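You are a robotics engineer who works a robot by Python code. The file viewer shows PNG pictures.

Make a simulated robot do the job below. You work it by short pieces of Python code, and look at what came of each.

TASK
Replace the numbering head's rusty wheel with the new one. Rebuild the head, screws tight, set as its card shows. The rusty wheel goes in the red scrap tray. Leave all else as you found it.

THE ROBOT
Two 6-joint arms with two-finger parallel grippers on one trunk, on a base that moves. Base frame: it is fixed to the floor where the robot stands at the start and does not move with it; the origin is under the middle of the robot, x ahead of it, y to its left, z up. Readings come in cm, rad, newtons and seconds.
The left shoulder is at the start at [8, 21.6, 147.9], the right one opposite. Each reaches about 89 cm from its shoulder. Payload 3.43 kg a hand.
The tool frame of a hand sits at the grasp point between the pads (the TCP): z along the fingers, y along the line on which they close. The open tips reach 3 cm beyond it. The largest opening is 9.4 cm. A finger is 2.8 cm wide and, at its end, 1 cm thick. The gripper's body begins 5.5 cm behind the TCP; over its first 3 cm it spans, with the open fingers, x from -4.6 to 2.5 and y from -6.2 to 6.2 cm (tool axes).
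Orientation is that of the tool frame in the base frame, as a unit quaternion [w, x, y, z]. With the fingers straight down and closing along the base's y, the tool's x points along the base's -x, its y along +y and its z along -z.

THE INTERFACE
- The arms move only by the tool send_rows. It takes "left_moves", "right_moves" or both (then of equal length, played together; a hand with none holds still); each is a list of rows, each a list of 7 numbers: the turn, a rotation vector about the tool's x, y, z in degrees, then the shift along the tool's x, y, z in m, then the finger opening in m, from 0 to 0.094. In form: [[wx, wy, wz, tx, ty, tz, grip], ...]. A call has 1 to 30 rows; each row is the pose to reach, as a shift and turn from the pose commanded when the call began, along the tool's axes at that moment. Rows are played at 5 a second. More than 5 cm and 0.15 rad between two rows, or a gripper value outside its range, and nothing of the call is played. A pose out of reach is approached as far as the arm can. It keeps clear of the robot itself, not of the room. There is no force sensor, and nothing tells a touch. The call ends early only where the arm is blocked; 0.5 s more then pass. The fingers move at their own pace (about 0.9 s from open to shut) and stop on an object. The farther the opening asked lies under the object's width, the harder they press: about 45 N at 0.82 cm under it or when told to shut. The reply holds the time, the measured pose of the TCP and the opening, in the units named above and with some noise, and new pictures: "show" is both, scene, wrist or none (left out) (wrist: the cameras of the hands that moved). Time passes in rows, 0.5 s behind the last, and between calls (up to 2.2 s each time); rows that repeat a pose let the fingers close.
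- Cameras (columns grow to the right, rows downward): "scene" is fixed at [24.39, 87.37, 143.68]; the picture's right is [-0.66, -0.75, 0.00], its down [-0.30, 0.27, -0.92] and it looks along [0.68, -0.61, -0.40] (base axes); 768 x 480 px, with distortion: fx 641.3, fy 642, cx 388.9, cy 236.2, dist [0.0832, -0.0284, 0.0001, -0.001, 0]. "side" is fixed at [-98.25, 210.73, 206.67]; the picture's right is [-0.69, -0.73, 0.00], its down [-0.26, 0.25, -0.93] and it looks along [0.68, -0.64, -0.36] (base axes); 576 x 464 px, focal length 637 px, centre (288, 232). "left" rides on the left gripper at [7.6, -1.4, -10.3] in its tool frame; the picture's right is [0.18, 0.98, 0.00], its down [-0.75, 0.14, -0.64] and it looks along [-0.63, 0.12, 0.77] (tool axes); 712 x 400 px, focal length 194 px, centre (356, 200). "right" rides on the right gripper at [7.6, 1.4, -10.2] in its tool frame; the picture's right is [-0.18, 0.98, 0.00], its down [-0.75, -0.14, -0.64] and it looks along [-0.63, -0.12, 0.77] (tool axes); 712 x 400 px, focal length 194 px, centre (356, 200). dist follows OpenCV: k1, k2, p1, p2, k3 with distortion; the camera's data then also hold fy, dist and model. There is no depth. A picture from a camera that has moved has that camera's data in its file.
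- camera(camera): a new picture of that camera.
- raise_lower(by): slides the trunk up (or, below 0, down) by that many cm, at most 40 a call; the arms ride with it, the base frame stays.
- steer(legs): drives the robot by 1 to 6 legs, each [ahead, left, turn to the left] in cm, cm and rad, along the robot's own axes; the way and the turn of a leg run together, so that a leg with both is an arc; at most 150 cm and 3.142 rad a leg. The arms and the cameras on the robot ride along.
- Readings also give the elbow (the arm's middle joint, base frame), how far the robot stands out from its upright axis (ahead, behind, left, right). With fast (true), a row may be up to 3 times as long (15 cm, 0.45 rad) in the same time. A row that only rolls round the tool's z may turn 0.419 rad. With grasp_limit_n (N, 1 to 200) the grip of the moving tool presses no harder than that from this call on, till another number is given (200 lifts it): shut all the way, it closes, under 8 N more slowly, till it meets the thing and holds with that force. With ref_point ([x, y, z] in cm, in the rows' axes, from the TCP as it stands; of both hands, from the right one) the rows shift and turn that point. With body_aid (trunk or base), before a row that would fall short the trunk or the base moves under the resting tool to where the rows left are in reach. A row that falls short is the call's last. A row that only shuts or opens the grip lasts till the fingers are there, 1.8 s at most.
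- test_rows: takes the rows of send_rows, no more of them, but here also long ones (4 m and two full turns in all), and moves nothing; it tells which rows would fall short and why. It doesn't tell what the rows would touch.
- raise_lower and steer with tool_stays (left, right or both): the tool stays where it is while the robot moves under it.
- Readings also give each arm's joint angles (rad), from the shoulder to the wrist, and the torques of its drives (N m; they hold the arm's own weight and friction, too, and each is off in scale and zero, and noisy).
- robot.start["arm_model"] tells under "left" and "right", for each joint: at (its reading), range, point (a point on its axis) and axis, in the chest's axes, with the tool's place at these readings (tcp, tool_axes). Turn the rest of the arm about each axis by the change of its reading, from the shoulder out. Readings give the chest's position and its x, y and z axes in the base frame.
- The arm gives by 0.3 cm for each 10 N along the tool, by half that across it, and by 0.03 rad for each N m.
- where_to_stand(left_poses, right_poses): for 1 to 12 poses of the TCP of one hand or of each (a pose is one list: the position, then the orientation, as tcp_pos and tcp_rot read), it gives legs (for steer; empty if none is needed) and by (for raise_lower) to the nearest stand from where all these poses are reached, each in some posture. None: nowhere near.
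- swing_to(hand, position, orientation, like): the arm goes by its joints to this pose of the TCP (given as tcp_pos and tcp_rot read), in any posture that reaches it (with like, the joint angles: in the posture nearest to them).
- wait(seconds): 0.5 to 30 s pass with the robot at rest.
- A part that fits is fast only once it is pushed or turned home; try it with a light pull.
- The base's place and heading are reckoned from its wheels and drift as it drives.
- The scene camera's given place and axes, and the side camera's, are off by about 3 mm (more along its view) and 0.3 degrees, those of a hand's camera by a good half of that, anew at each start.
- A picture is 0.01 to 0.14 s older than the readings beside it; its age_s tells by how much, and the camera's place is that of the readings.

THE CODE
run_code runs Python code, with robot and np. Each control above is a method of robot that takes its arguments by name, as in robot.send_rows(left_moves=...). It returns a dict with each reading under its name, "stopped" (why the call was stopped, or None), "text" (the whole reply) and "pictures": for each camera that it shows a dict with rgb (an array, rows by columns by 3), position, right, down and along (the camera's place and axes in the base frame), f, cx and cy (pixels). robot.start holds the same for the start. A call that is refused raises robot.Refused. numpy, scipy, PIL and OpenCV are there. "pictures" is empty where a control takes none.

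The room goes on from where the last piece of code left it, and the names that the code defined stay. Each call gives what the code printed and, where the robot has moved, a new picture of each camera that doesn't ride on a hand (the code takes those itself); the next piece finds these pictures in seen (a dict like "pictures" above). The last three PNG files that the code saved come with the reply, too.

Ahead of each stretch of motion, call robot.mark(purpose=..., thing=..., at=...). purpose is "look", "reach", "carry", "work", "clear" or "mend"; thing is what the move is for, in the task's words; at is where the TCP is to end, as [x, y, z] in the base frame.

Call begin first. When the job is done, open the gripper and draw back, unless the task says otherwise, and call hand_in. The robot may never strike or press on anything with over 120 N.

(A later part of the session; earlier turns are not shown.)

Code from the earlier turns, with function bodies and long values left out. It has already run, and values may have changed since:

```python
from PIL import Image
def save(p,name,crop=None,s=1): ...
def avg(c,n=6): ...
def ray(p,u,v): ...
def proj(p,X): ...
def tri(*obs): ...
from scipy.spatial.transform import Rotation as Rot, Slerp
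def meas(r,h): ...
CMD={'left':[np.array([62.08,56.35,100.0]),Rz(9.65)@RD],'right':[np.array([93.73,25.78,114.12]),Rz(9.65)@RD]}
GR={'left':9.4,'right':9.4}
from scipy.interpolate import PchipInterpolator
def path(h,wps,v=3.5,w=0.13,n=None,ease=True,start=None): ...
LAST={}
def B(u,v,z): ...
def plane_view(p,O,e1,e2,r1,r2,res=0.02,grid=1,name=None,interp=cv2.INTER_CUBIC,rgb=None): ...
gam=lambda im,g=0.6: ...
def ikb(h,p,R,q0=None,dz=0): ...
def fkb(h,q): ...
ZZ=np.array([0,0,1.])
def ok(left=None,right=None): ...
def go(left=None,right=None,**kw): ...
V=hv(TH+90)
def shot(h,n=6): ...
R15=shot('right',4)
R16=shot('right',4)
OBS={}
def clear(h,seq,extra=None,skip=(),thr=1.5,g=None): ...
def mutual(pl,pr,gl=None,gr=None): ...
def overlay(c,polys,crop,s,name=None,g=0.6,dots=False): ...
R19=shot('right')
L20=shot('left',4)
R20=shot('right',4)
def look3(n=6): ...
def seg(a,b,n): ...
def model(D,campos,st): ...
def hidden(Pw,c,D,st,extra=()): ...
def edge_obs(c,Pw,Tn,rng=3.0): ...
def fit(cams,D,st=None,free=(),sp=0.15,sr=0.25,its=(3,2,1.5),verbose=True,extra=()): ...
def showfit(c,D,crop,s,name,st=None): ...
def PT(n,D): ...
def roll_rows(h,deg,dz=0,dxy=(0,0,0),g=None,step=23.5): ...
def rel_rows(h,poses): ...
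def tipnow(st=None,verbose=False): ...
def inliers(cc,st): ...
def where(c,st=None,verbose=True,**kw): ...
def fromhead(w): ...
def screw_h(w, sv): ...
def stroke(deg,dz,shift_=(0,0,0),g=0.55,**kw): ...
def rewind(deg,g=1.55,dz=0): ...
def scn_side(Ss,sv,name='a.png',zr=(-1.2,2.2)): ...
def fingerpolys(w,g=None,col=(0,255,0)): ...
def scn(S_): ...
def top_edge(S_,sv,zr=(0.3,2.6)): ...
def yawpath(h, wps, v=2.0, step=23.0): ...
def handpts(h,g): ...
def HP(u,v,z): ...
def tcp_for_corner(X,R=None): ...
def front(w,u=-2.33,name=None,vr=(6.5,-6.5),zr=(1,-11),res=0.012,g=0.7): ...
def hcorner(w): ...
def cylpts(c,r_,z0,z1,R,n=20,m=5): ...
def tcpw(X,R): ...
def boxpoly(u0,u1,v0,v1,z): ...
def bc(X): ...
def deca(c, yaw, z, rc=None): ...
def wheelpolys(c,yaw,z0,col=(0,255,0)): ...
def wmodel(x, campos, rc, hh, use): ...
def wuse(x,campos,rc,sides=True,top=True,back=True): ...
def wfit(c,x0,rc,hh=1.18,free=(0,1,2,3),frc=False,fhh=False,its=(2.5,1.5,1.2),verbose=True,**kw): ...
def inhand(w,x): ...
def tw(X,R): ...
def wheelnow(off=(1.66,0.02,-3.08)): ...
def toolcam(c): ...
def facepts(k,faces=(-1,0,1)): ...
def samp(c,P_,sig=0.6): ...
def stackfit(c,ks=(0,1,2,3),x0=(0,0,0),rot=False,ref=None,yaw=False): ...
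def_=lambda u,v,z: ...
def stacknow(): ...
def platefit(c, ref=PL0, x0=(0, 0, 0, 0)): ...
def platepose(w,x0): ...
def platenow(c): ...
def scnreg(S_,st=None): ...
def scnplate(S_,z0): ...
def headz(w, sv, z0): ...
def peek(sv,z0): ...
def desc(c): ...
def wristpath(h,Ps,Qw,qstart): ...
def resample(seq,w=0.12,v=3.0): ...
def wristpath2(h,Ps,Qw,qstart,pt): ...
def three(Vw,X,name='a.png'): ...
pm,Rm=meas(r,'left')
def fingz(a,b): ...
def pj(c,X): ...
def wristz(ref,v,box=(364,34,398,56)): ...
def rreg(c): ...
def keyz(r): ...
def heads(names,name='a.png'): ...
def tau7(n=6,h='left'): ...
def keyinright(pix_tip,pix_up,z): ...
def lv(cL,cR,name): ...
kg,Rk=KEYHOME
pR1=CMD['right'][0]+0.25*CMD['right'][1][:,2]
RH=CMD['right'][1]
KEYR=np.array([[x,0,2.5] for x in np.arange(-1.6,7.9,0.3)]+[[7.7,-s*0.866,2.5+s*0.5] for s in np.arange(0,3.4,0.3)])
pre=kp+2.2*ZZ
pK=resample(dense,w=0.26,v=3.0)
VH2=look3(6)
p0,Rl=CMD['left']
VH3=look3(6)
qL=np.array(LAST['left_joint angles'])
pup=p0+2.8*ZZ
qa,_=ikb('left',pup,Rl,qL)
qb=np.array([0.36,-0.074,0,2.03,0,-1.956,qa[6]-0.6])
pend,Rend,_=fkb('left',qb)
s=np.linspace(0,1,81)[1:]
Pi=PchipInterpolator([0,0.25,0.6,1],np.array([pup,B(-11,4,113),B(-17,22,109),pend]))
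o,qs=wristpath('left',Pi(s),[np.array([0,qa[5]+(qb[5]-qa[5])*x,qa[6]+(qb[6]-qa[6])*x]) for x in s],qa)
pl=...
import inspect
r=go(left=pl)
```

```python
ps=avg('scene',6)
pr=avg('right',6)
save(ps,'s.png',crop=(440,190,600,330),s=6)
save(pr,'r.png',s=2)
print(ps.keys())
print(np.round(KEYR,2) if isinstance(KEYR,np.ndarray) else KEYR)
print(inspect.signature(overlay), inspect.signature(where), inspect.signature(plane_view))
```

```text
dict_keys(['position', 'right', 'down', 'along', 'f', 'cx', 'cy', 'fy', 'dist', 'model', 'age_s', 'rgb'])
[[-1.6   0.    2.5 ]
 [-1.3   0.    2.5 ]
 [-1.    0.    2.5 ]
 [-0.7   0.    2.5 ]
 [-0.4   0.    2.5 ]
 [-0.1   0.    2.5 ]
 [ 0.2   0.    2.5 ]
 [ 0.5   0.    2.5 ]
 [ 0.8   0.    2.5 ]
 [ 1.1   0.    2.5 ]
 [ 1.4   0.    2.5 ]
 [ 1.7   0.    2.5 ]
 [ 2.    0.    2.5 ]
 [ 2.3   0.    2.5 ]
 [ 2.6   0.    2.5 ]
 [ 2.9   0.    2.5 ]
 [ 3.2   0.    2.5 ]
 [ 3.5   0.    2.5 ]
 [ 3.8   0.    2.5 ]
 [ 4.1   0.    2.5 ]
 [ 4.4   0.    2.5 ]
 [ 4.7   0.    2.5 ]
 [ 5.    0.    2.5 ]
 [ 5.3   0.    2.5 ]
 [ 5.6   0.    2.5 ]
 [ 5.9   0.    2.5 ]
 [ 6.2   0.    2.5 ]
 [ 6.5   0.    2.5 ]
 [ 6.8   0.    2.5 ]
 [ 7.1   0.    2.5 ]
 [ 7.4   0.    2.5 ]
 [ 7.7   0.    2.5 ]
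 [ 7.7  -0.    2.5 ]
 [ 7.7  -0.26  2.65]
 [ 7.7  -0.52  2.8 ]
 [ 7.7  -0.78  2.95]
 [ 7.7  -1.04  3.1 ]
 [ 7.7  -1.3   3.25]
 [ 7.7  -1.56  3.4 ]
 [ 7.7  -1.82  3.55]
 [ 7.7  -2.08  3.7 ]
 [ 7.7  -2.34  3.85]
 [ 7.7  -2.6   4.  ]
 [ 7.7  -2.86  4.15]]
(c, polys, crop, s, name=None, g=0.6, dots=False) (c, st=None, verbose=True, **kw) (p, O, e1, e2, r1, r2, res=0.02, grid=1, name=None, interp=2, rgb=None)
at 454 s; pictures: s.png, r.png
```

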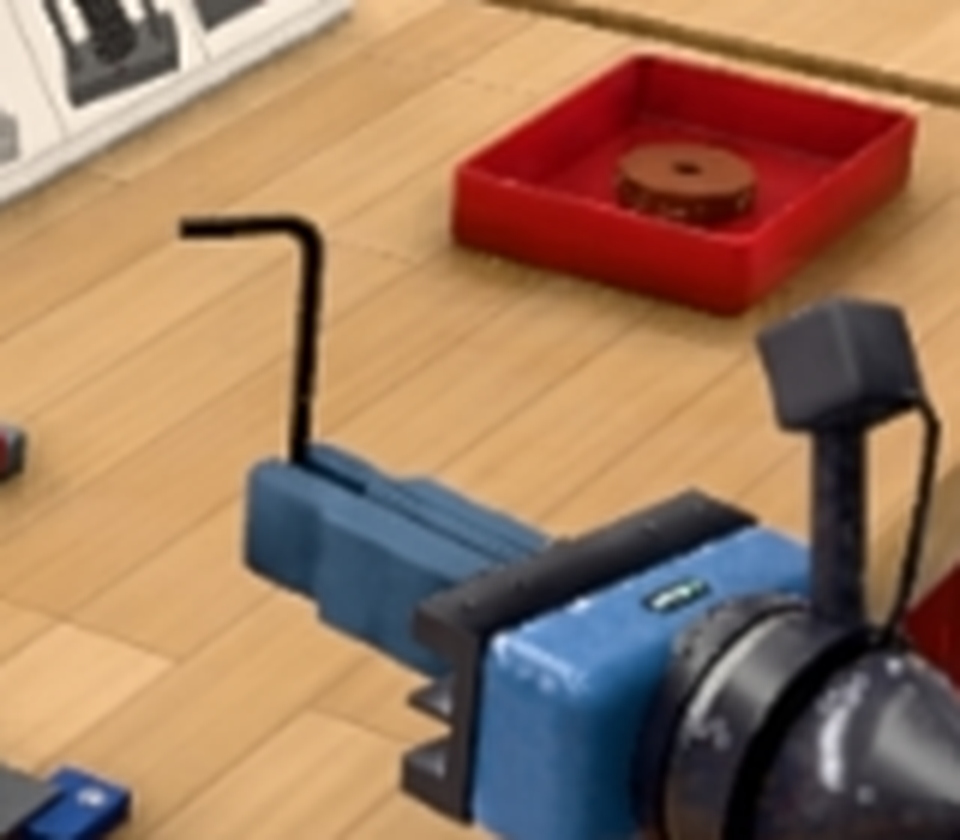

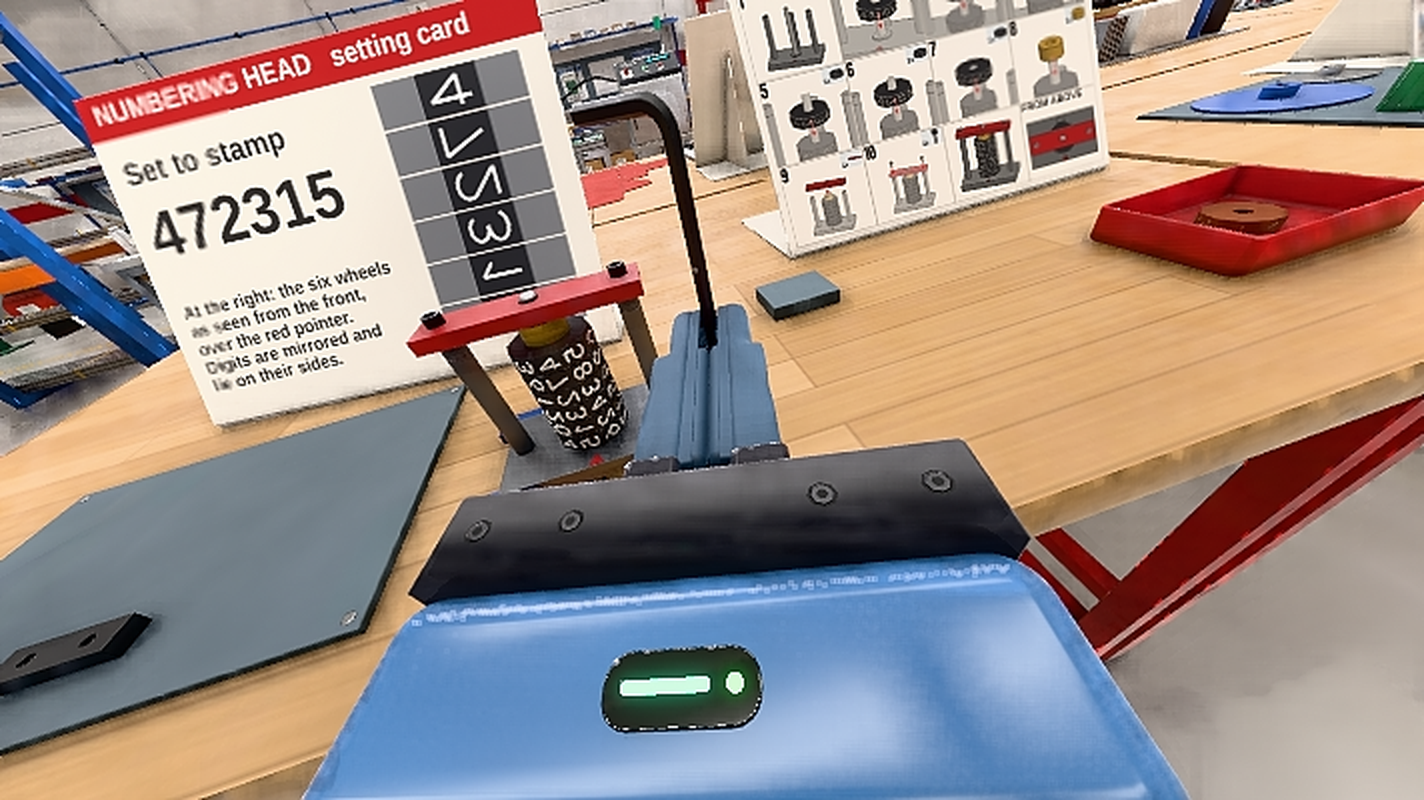

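```python
pm,Rm=meas('right')[:2]
print(np.round(pm,2),np.round(Rm,3))
K=pm+KEYR@Rm.T
import traceback
try:
    overlay(ps,[K],(440,200,540,300),8,name='s.png')
    overlay(pr,[K],(260,20,400,190),6,name='r.png')
except Exception: traceback.print_exc()
```

```text
Traceback (most recent call last):
  File "code190", line 1, in <module>
    pm,Rm=meas('right')[:2]
          ~~~~^^^^^^^^^
TypeError: meas() missing 1 required positional argument: 'h'
at 454 s; pictures: none, as the robot has not moved
```

```python
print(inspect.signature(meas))
o=meas(LAST,'right'); pm,Rm=o[0],o[1]
print(np.round(pm,2),np.round(Rm,3))
K=pm+KEYR@Rm.T
import traceback
try:
    overlay(ps,[K],(440,200,540,300),8,name='s.png')
    overlay(pr,[K],(260,20,400,190),6,name='r.png')
except Exception: traceback.print_exc()
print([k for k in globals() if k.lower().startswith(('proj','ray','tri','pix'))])
```

```text
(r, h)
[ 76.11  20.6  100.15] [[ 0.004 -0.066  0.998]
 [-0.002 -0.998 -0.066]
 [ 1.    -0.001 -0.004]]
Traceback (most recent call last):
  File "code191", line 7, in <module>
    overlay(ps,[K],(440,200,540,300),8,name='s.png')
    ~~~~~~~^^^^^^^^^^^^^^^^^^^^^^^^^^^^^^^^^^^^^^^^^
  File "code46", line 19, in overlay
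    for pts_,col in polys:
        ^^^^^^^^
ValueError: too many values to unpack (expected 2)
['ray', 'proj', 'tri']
at 454 s; pictures: none, as the robot has not moved
```

```python
overlay(ps,[(K,(0,255,0))],(440,200,540,300),8,name='s.png')
overlay(pr,[(K,(0,255,0))],(260,20,400,190),6,name='r.png')
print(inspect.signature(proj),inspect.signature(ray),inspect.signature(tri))
```

```text
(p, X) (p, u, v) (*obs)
at 454 s; pictures: s.png, r.png
```

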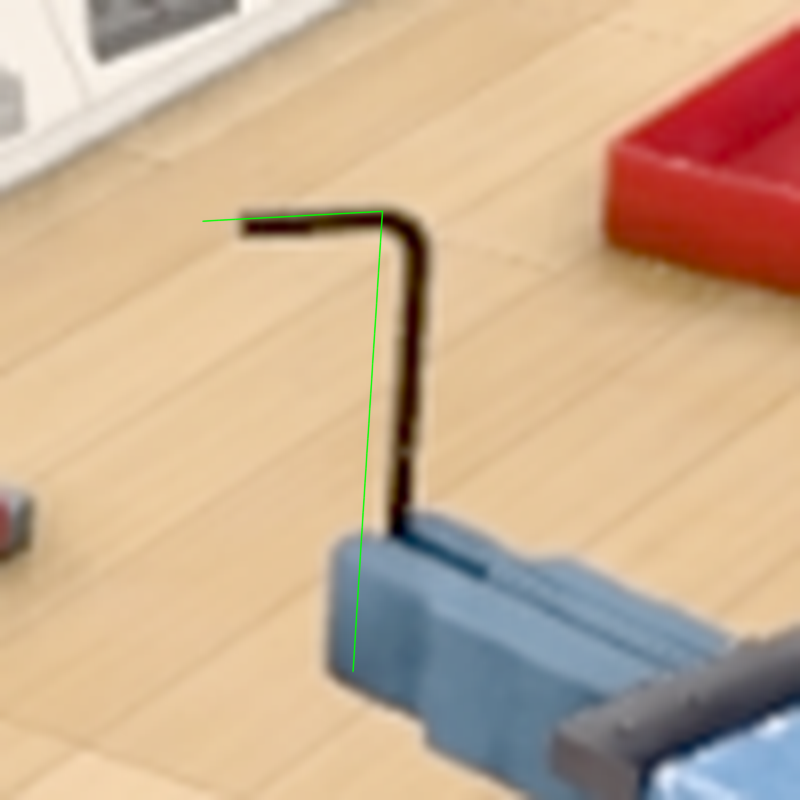

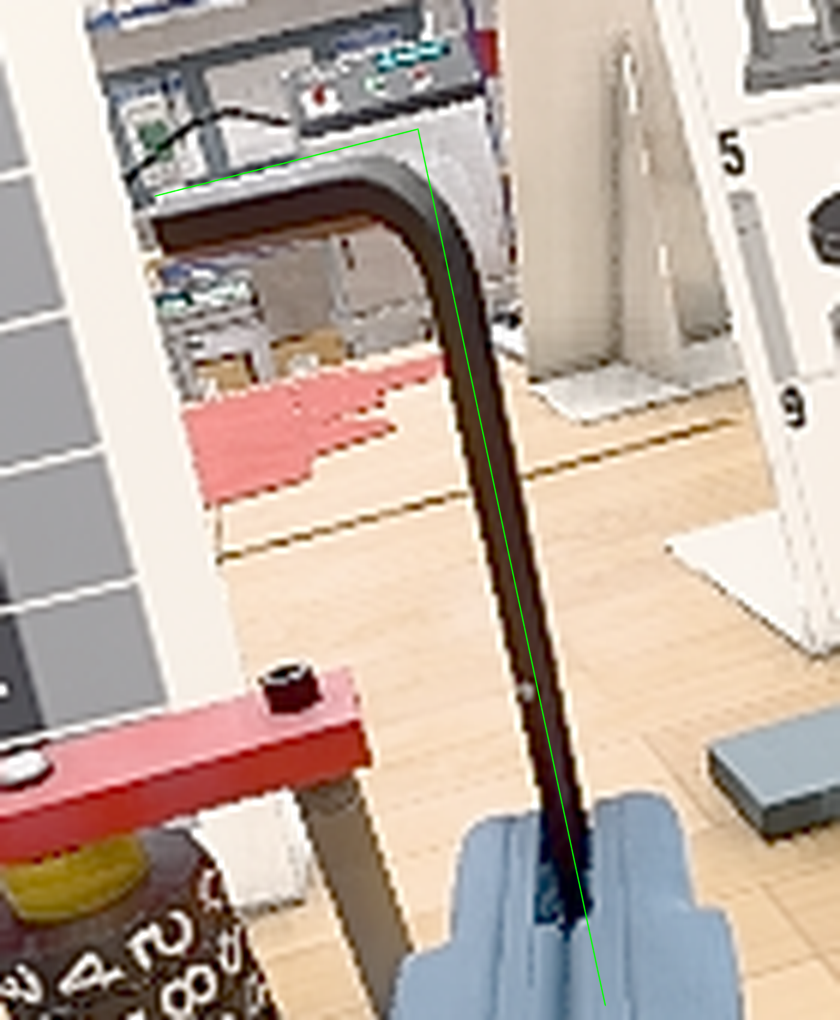

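```python
save(R15,'a.png',s=2); save(R16,'b.png',s=2)
print(bc(R15['tcp']),bc(R16['tcp']))
qa=np.array(LAST['right_joint angles'],float)
o=ikb('right',pre,Rk,q0=[0.156,0.294,0,1.294,0.083,-1.071,-1.739]); print(o)
print(OBS.keys())
print(bc(CMD['right'][0]))
for i in range(len(pK)): print(np.round(bc(pK[i][0]),1), np.round(pK[i][1][:,2],2), np.round(pK[i][1][:,0],2))
```

```text
[  8.36 -13.94  93.82] [  8.24 -14.18  93.76]
(array([ 0.156,  0.294,  0.   ,  1.293,  0.084, -1.071, -1.739]), 0.0)
dict_keys(['bench', 'base', 'postL', 'postR', 'shaft', 'pawl', 'pad', 'rack', 'mat', 'trayF', 'trayB', 'trayL', 'trayR', 'rusty', 'stack', 'spacer', 'scrL', 'scrR', 'plate'])
[-11.12  -7.32 100.09]
[-11.3  -8.9 101.2] [ 1.   -0.07 -0.01] [0.02 0.25 0.97]
[-11.4 -10.3 102.2] [ 1.   -0.06 -0.02] [0.05 0.49 0.87]
[-11.3 -11.6 103. ] [ 1.   -0.06 -0.03] [0.06 0.69 0.72]
[-11.1 -12.6 103.8] [ 1.   -0.05 -0.05] [0.07 0.85 0.52]
[-10.8 -13.4 104.3] [ 1.   -0.04 -0.08] [0.06 0.96 0.29]
[-10.1 -14.3 104.8] [ 0.99 -0.03 -0.1 ] [0.03 1.   0.04]
[ -9.  -15.2 105.2] [ 0.99 -0.01 -0.13] [-0.01  0.98 -0.21]
[ -7.8 -15.9 105.6] [ 0.99  0.   -0.16] [-0.07  0.89 -0.44]
[ -6.5 -16.6 105.9] [ 0.98  0.02 -0.2 ] [-0.14  0.75 -0.64]
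[ -5.2 -17.  106. ] [ 0.97  0.04 -0.24] [-0.22  0.56 -0.8 ]
[ -3.8 -17.1 105.8] [ 0.96  0.06 -0.28] [-0.29  0.34 -0.9 ]
[ -2.2 -16.8 105.2] [ 0.94  0.09 -0.34] [-0.35  0.09 -0.93]
[ -0.5 -16.4 104.3] [ 0.91  0.11 -0.4 ] [-0.38 -0.16 -0.91]
[  1.2 -16.  103.3] [ 0.87  0.13 -0.47] [-0.39 -0.4  -0.83]
[  2.7 -15.6 102.2] [ 0.83  0.14 -0.54] [-0.36 -0.61 -0.71]
[  4.2 -15.2 101. ] [ 0.78  0.14 -0.61] [-0.28 -0.79 -0.55]
[  5.5 -14.9  99.6] [ 0.71  0.14 -0.69] [-0.18 -0.91 -0.37]
[  6.8 -14.6  98. ] [ 0.63  0.13 -0.77] [-0.04 -0.98 -0.19]
[  8.  -14.2  96.3] [ 0.53  0.1  -0.84] [ 0.13 -0.99 -0.04]
[  8.4 -14.1  95.7] [ 0.49  0.09 -0.87] [ 0.19 -0.98 -0.  ]
at 454 s; pictures: a.png, b.png
```

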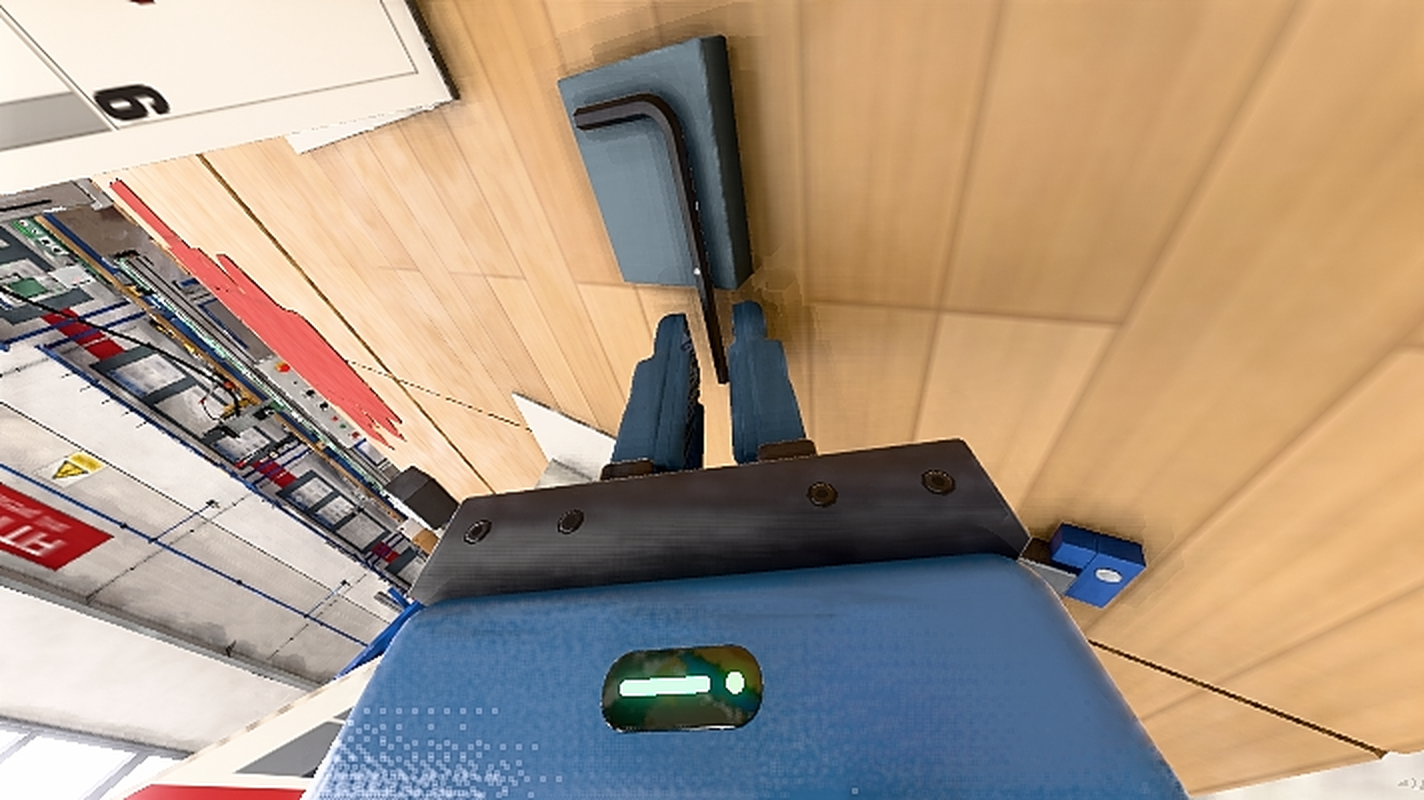

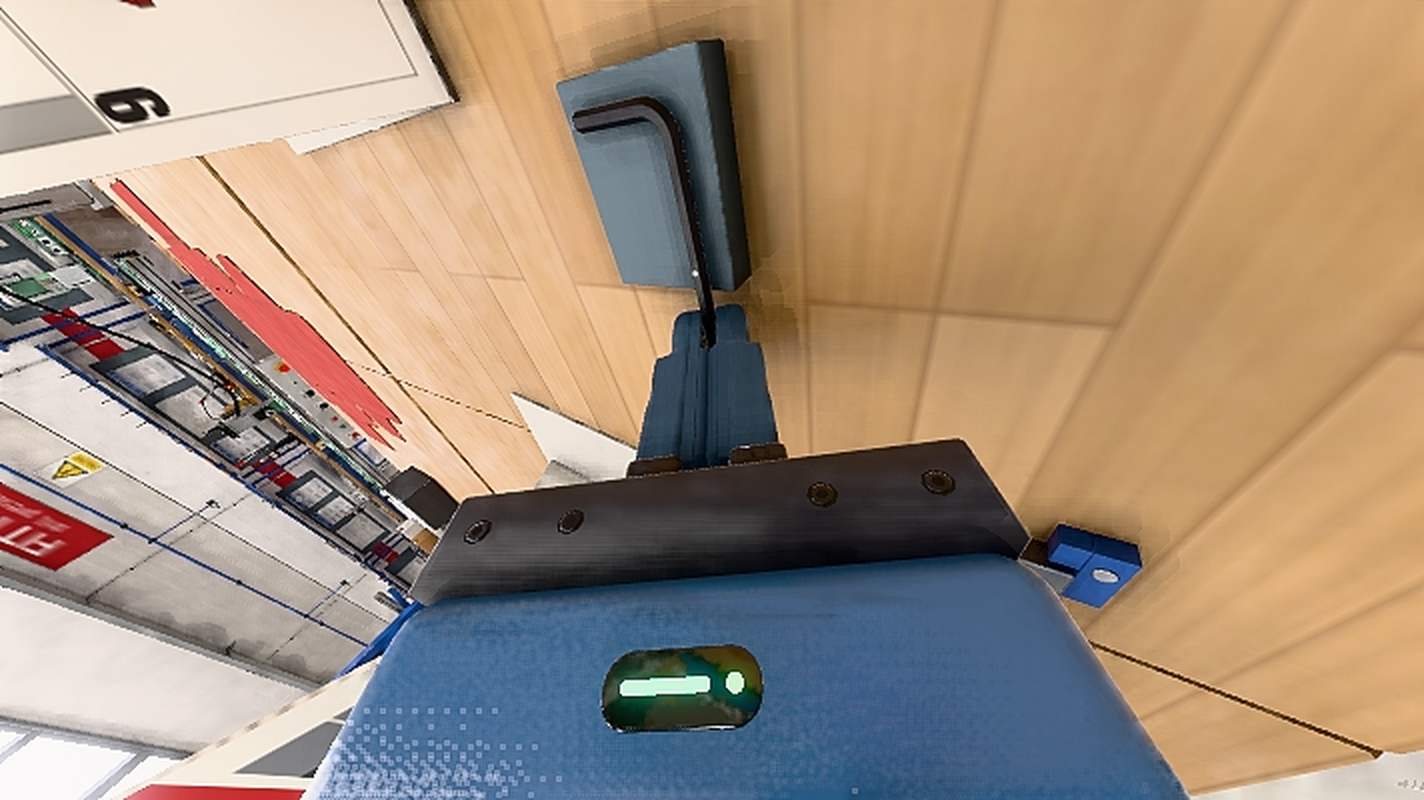

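```python
from scipy.interpolate import PchipInterpolator
pC,RC=CMD['right']
qa=ikb('right',pC,RC,q0=LAST['right_joint angles'])[0]
kp=B(8.35,-14.1,93.65); pre=kp+[0,0,1.6]
qb=ikb('right',pre,Rk,q0=[0.156,0.294,0,1.294,0.083,-1.071,-1.739])[0]
W=np.array([pC,B(-11,-14,104),B(-5,-18.5,106),B(3,-16.8,102),pre])
sw=np.array([0,0.2,0.5,0.76,1.0]); Pi=PchipInterpolator(sw,W); s=np.linspace(0,1,61)
Qw=qa[4:]+np.outer(s,qb[4:]-qa[4:])
dn,qs=wristpath('right',Pi(s),Qw,qa)
dense=[(p,R,0.0) for p,R in dn]
print(Rot.from_matrix(dense[-1][1].T@Rk).magnitude(), Rot.from_matrix(dense[0][1].T@RC).magnitude())
dense[0]=(pC,RC,0.0); dense[-1]=(pre,Rk,0.0)
clear('right',dense,extra=KEYR,thr=4)
pK=resample(dense,w=0.22,v=3.0); print(len(pK))
print(ok(right=pK))
print(qs[::10].round(2))
```

```text
0.0002756077454671602 0.0003403220381954821
clearance right {('fing', 'bench'): (2.0, 60), ('fing', 'pad'): (0.46, 60), ('body', 'postR'): (2.84, 54), ('body', 'scrR'): (2.87, 52), ('body', 'plate'): (2.3, 53), ('load', 'bench'): (3.03, 60), ('load', 'pad'): (1.38, 60)}
24
True
[[-0.31 -0.41  0.    1.59  1.05  0.68  2.21]
 [ 0.   -0.47  0.    1.77  0.89  0.39  1.55]
 [ 0.21 -0.43  0.    1.84  0.73  0.1   0.89]
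 [ 0.31 -0.32  0.    1.86  0.57 -0.19  0.23]
 [ 0.3  -0.16  0.    1.78  0.41 -0.48 -0.42]
 [ 0.24  0.03  0.    1.62  0.25 -0.77 -1.08]
 [ 0.16  0.29  0.    1.28  0.08 -1.06 -1.74]]
at 454 s; pictures: scene, side
```

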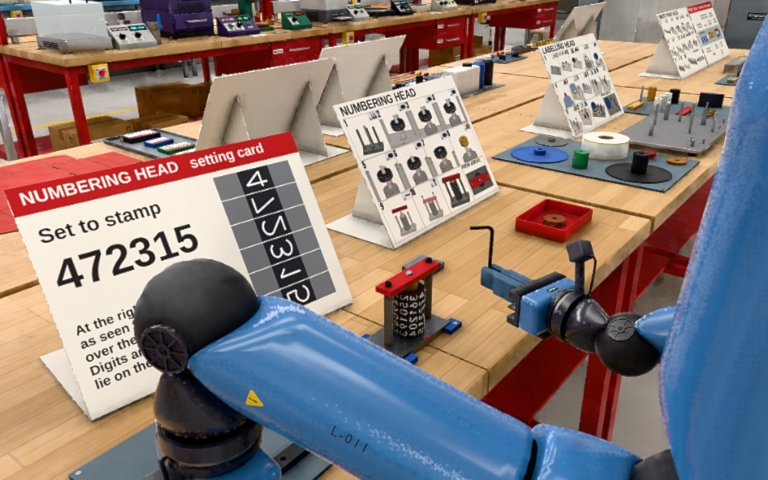

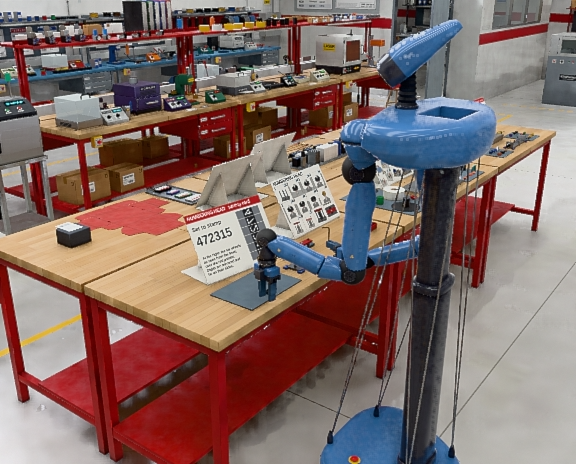

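```python
pre=kp+[0,0,2.1]
qb=ikb('right',pre,Rk,q0=qb)[0]
W=np.array([pC,B(-11,-14,104),B(-5,-18.5,106),B(3,-16.8,102.3),pre]); Pi=PchipInterpolator(sw,W)
Qw=qa[4:]+np.outer(s,qb[4:]-qa[4:])
dn,qs=wristpath('right',Pi(s),Qw,qa)
dense=[(p,R,0.0) for p,R in dn]; dense[0]=(pC,RC,0.0); dense[-1]=(pre,Rk,0.0)
clear('right',dense,extra=KEYR,thr=3)
pK=[dense[1]]+resample(dense[1:],w=0.22,v=3.0); print(len(pK))
robot.mark(purpose="carry", thing="hex key", at=[float(x) for x in kp])
r=go(right=pK,fast=True)
print(r['stopped'])
c=shot('right'); save(c,'r.png',s=2); print(bc(c['tcp']))
```

```text
clearance right {('fing', 'bench'): (2.5, 60), ('fing', 'pad'): (0.9, 60), ('body', 'postR'): (2.91, 54), ('body', 'scrR'): (2.9, 53), ('body', 'plate'): (2.34, 53), ('load', 'pad'): (1.88, 60)}
25
right t 459.0 pos [96.46 17.68 95.85] err [-0.06  0.11  0.1 ] rot err [0.1 0.5 0.4] grip 0.5 
   q [0.155, 0.293, 0.0, 1.304, 0.089, -1.087, -1.744] tau [1.23, 13.41, -0.49, 6.51, 0.05, 0.9, -0.04] chest z 150.16
None
[  8.31 -13.98  95.85]
at 459 s; pictures: scene, side, r.png
```

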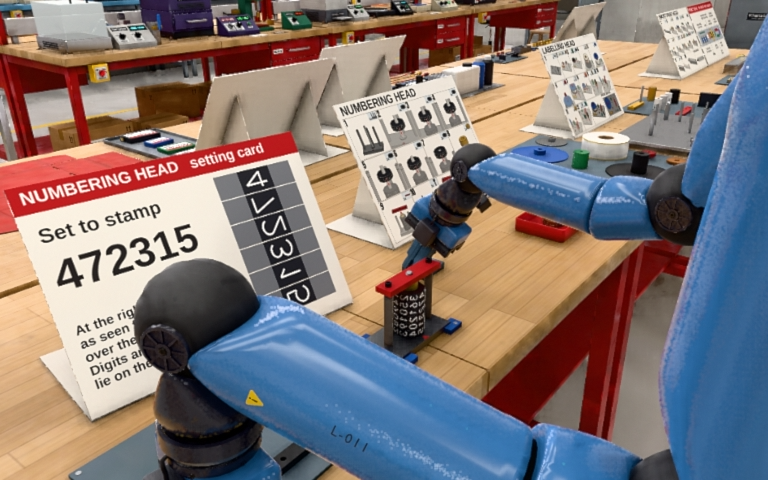

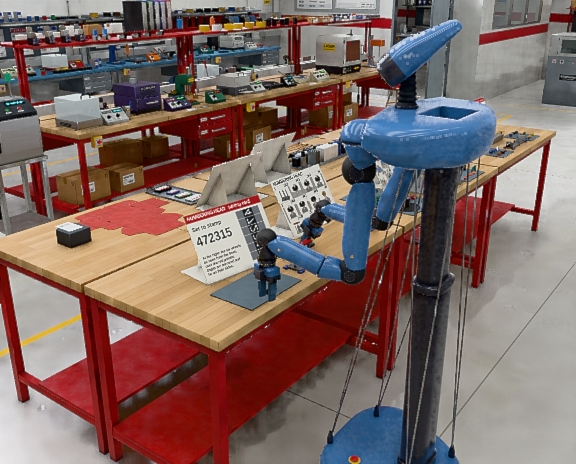

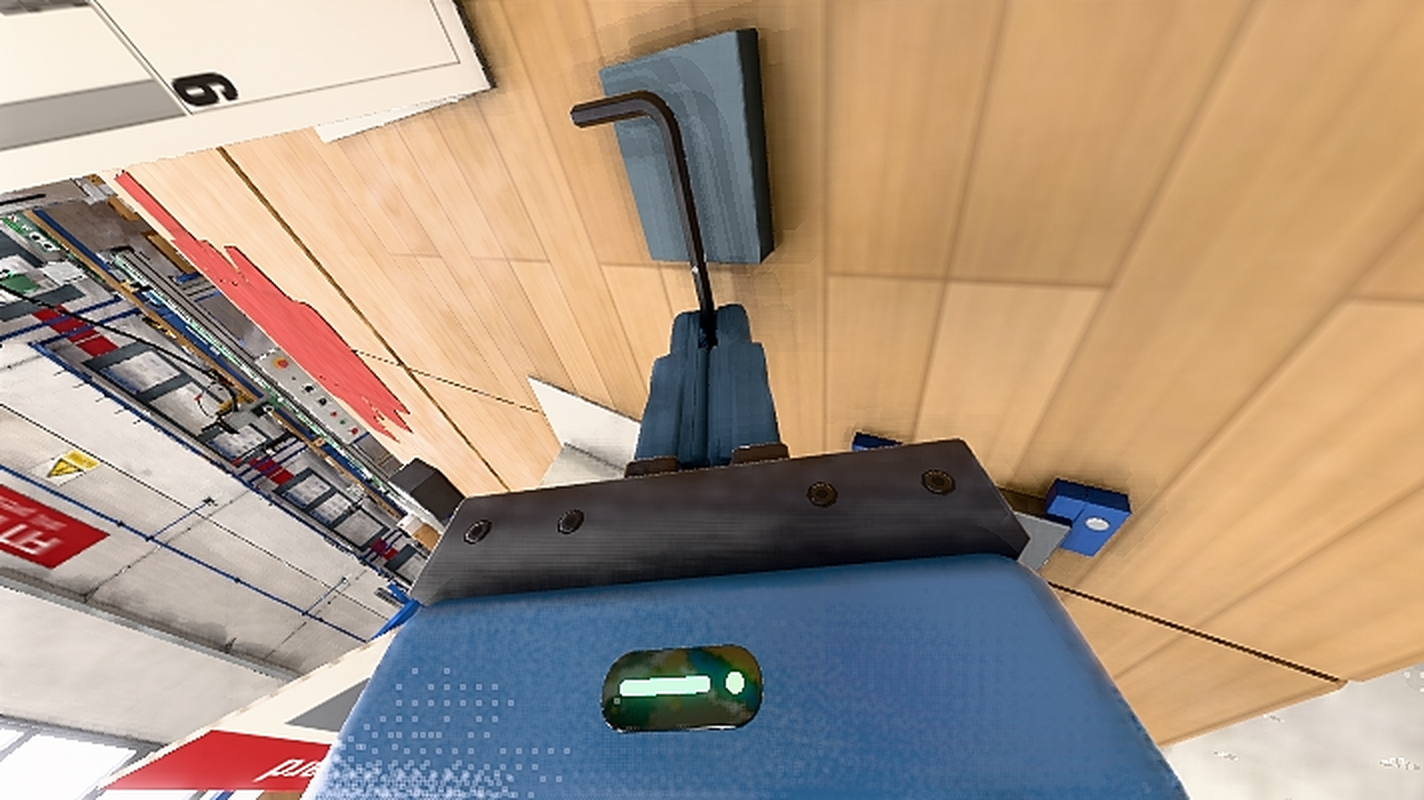

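```python
seq=[(kp+[0,0,d],Rk,0.0) for d in (1.4,0.7,0.25,0.0)]
r=go(right=seq)
print(r['stopped'])
c=shot('right'); print(bc(c['tcp']))
from PIL import Image
a=np.hstack([c['rgb'][0:200,250:420],R16['rgb'][0:200,250:420]])
Image.fromarray(np.clip(a,0,255).astype(np.uint8)).resize((340*4,800),Image.BICUBIC).save('r.png')
```

```text
right t 460.0 pos [96.5  17.59 93.8 ] err [-0.02  0.02  0.15] rot err [-0.  -0.   0.3] grip 0.51 
   q [0.154, 0.297, 0.0, 1.232, 0.086, -1.012, -1.747] tau [1.59, 12.65, -0.49, 4.86, -0.21, 0.68, -0.16] chest z 150.17
None
[  8.33 -14.08  93.8 ]
at 460 s; pictures: scene, side, r.png
```

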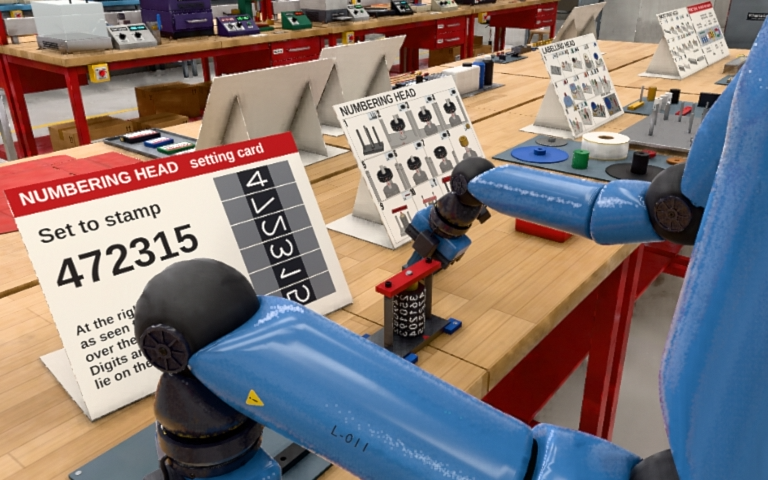

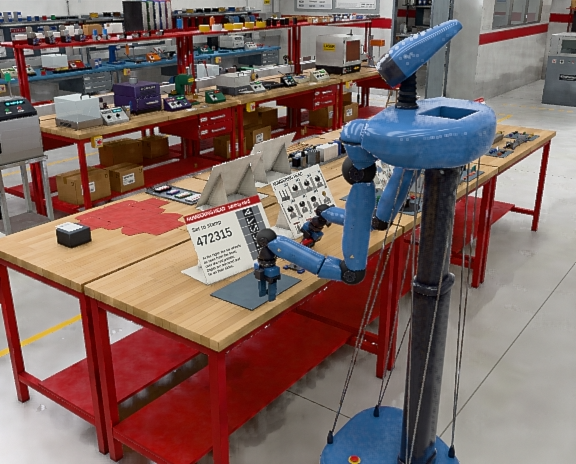

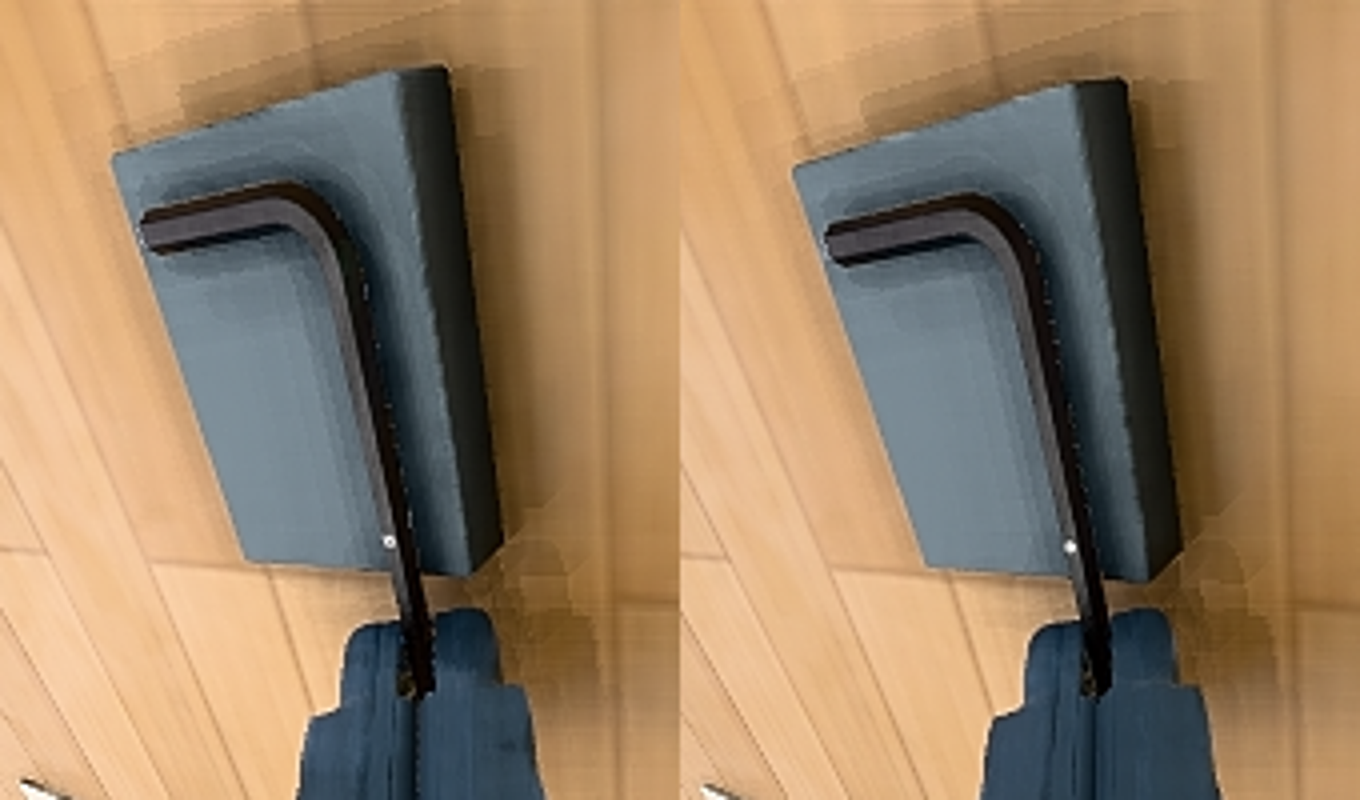

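```python
end=B(-8,-21,108)
Re=Rk
wd=path('right',[(kp-1.6*Rk[:,2],Rk,1.4,1.0),(kp-5*Rk[:,2]+[0,0,1.0]-1.0*V,Rk,2.5,2.5),(end,Re,5.0,3.5)],start=(kp,Rk,1.4))
clear('right',wd,thr=3)
print(len(wd), ok(right=wd))
robot.mark(purpose="clear", thing="hex key", at=[float(x) for x in end])
r=go(right=[(kp,Rk,1.4)])
print(r['right_gripper_width'])
c=shot('right',3)
a=np.hstack([c['rgb'][0:200,250:420],R15['rgb'][0:200,250:420]])
Image.fromarray(np.clip(a,0,255).astype(np.uint8)).resize((340*4,800),Image.BICUBIC).save('r.png')
```

```text
clearance right {('fing', 'bench'): (0.3, 0), ('fing', 'pad'): (0.32, 1)}
10 True
right t 460.6 pos [96.4  17.56 93.64] err [-0.12 -0.01 -0.01] rot err [-0.  -0.   0.3] grip 1.37 
   q [0.152, 0.295, 0.0, 1.23, 0.086, -1.009, -1.747] tau [0.52, 13.71, -0.21, 6.14, 0.05, 0.74, -0.03] chest z 150.15
1.37
at 461 s; pictures: scene, side, r.png
```

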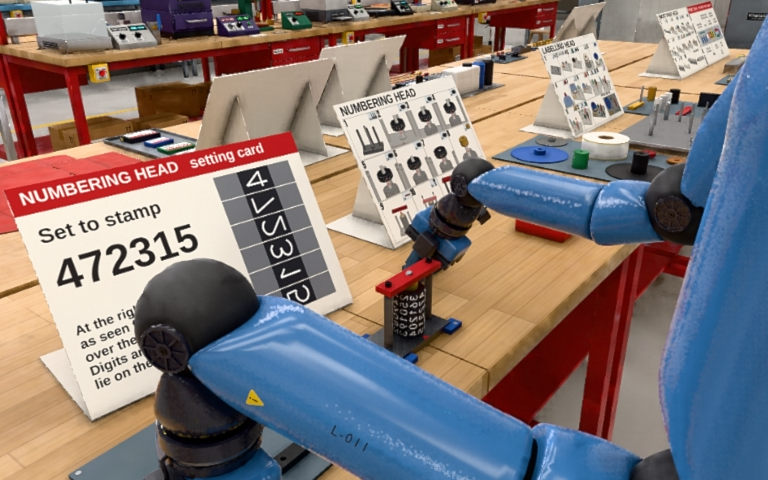

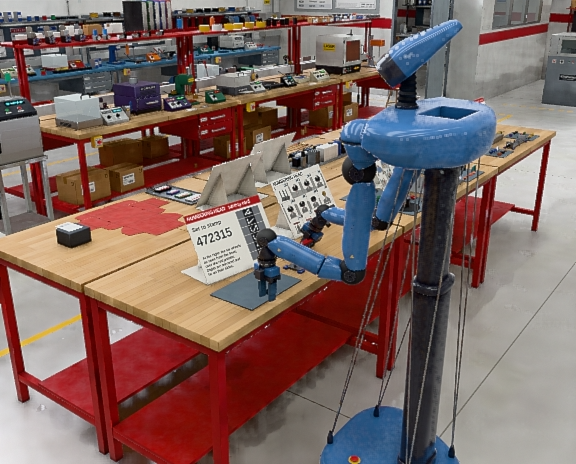

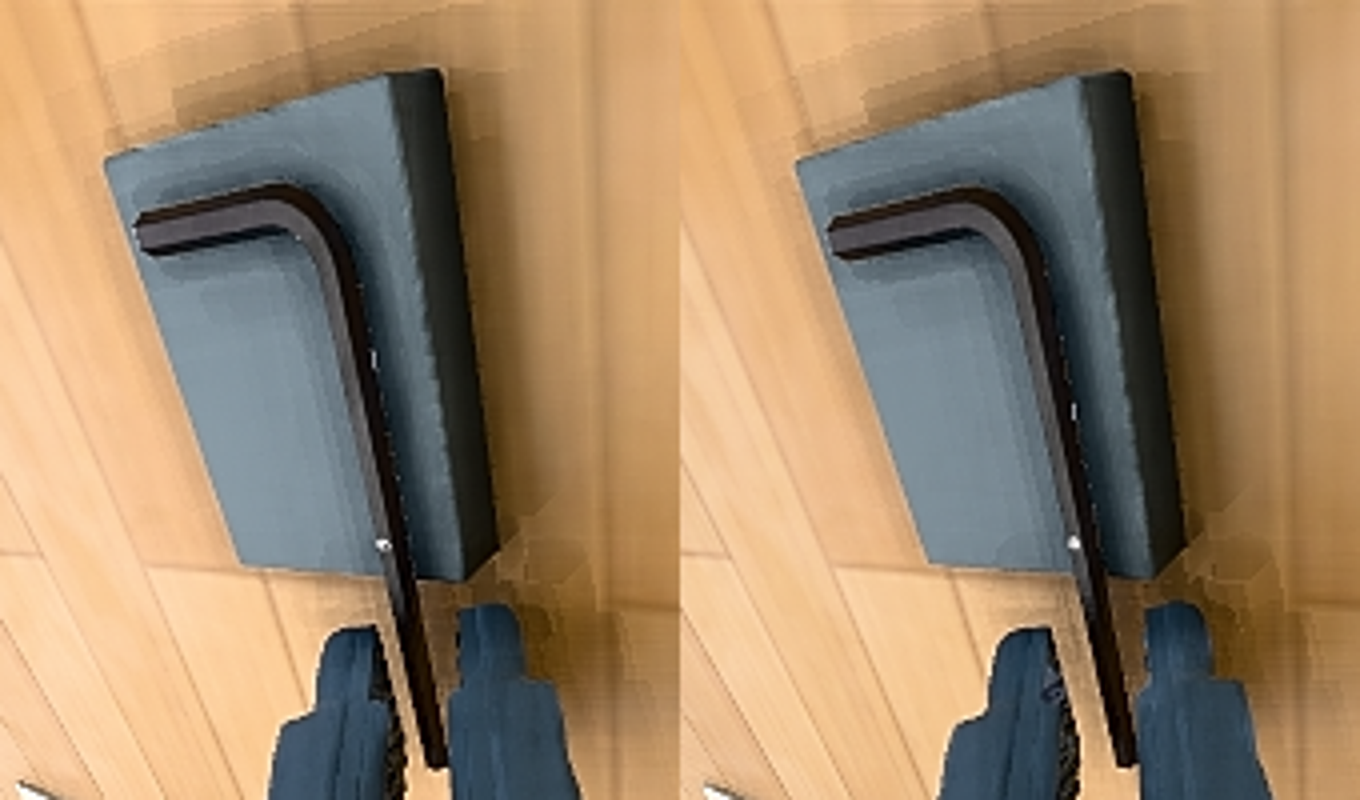

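```python
wd=path('right',[(kp-1.6*Rk[:,2],Rk,1.4,1.0),(kp-4*Rk[:,2]+[0,0,1.0]-0.3*V,Rk,2.2,2.5),(end,Re,6.0,3.5)])
clear('right',wd,thr=3)
r=go(right=wd)
print(r['stopped'])
ps=avg('scene',8); pr=avg('right',6); plf=avg('left',6)
save(ps,'s.png',crop=(340,190,620,380),s=5); save(pr,'r.png',s=2); save(plf,'l.png',s=2)
```

```text
clearance right {('fing', 'bench'): (0.26, 0), ('fing', 'pad'): (0.31, 0)}
right t 463.0 pos [ 81.91   7.9  108.22] err [0.15 0.17 0.22] rot err [0.3 0.1 0.4] grip 6.02 
   q [0.442, -0.031, 0.0, 2.11, 0.215, -1.6, -1.95] tau [-0.25, 7.38, -0.51, 6.73, -0.06, 0.82, -0.04] chest z 150.16
None
at 463 s; pictures: scene, side, s.png, r.png, l.png
```

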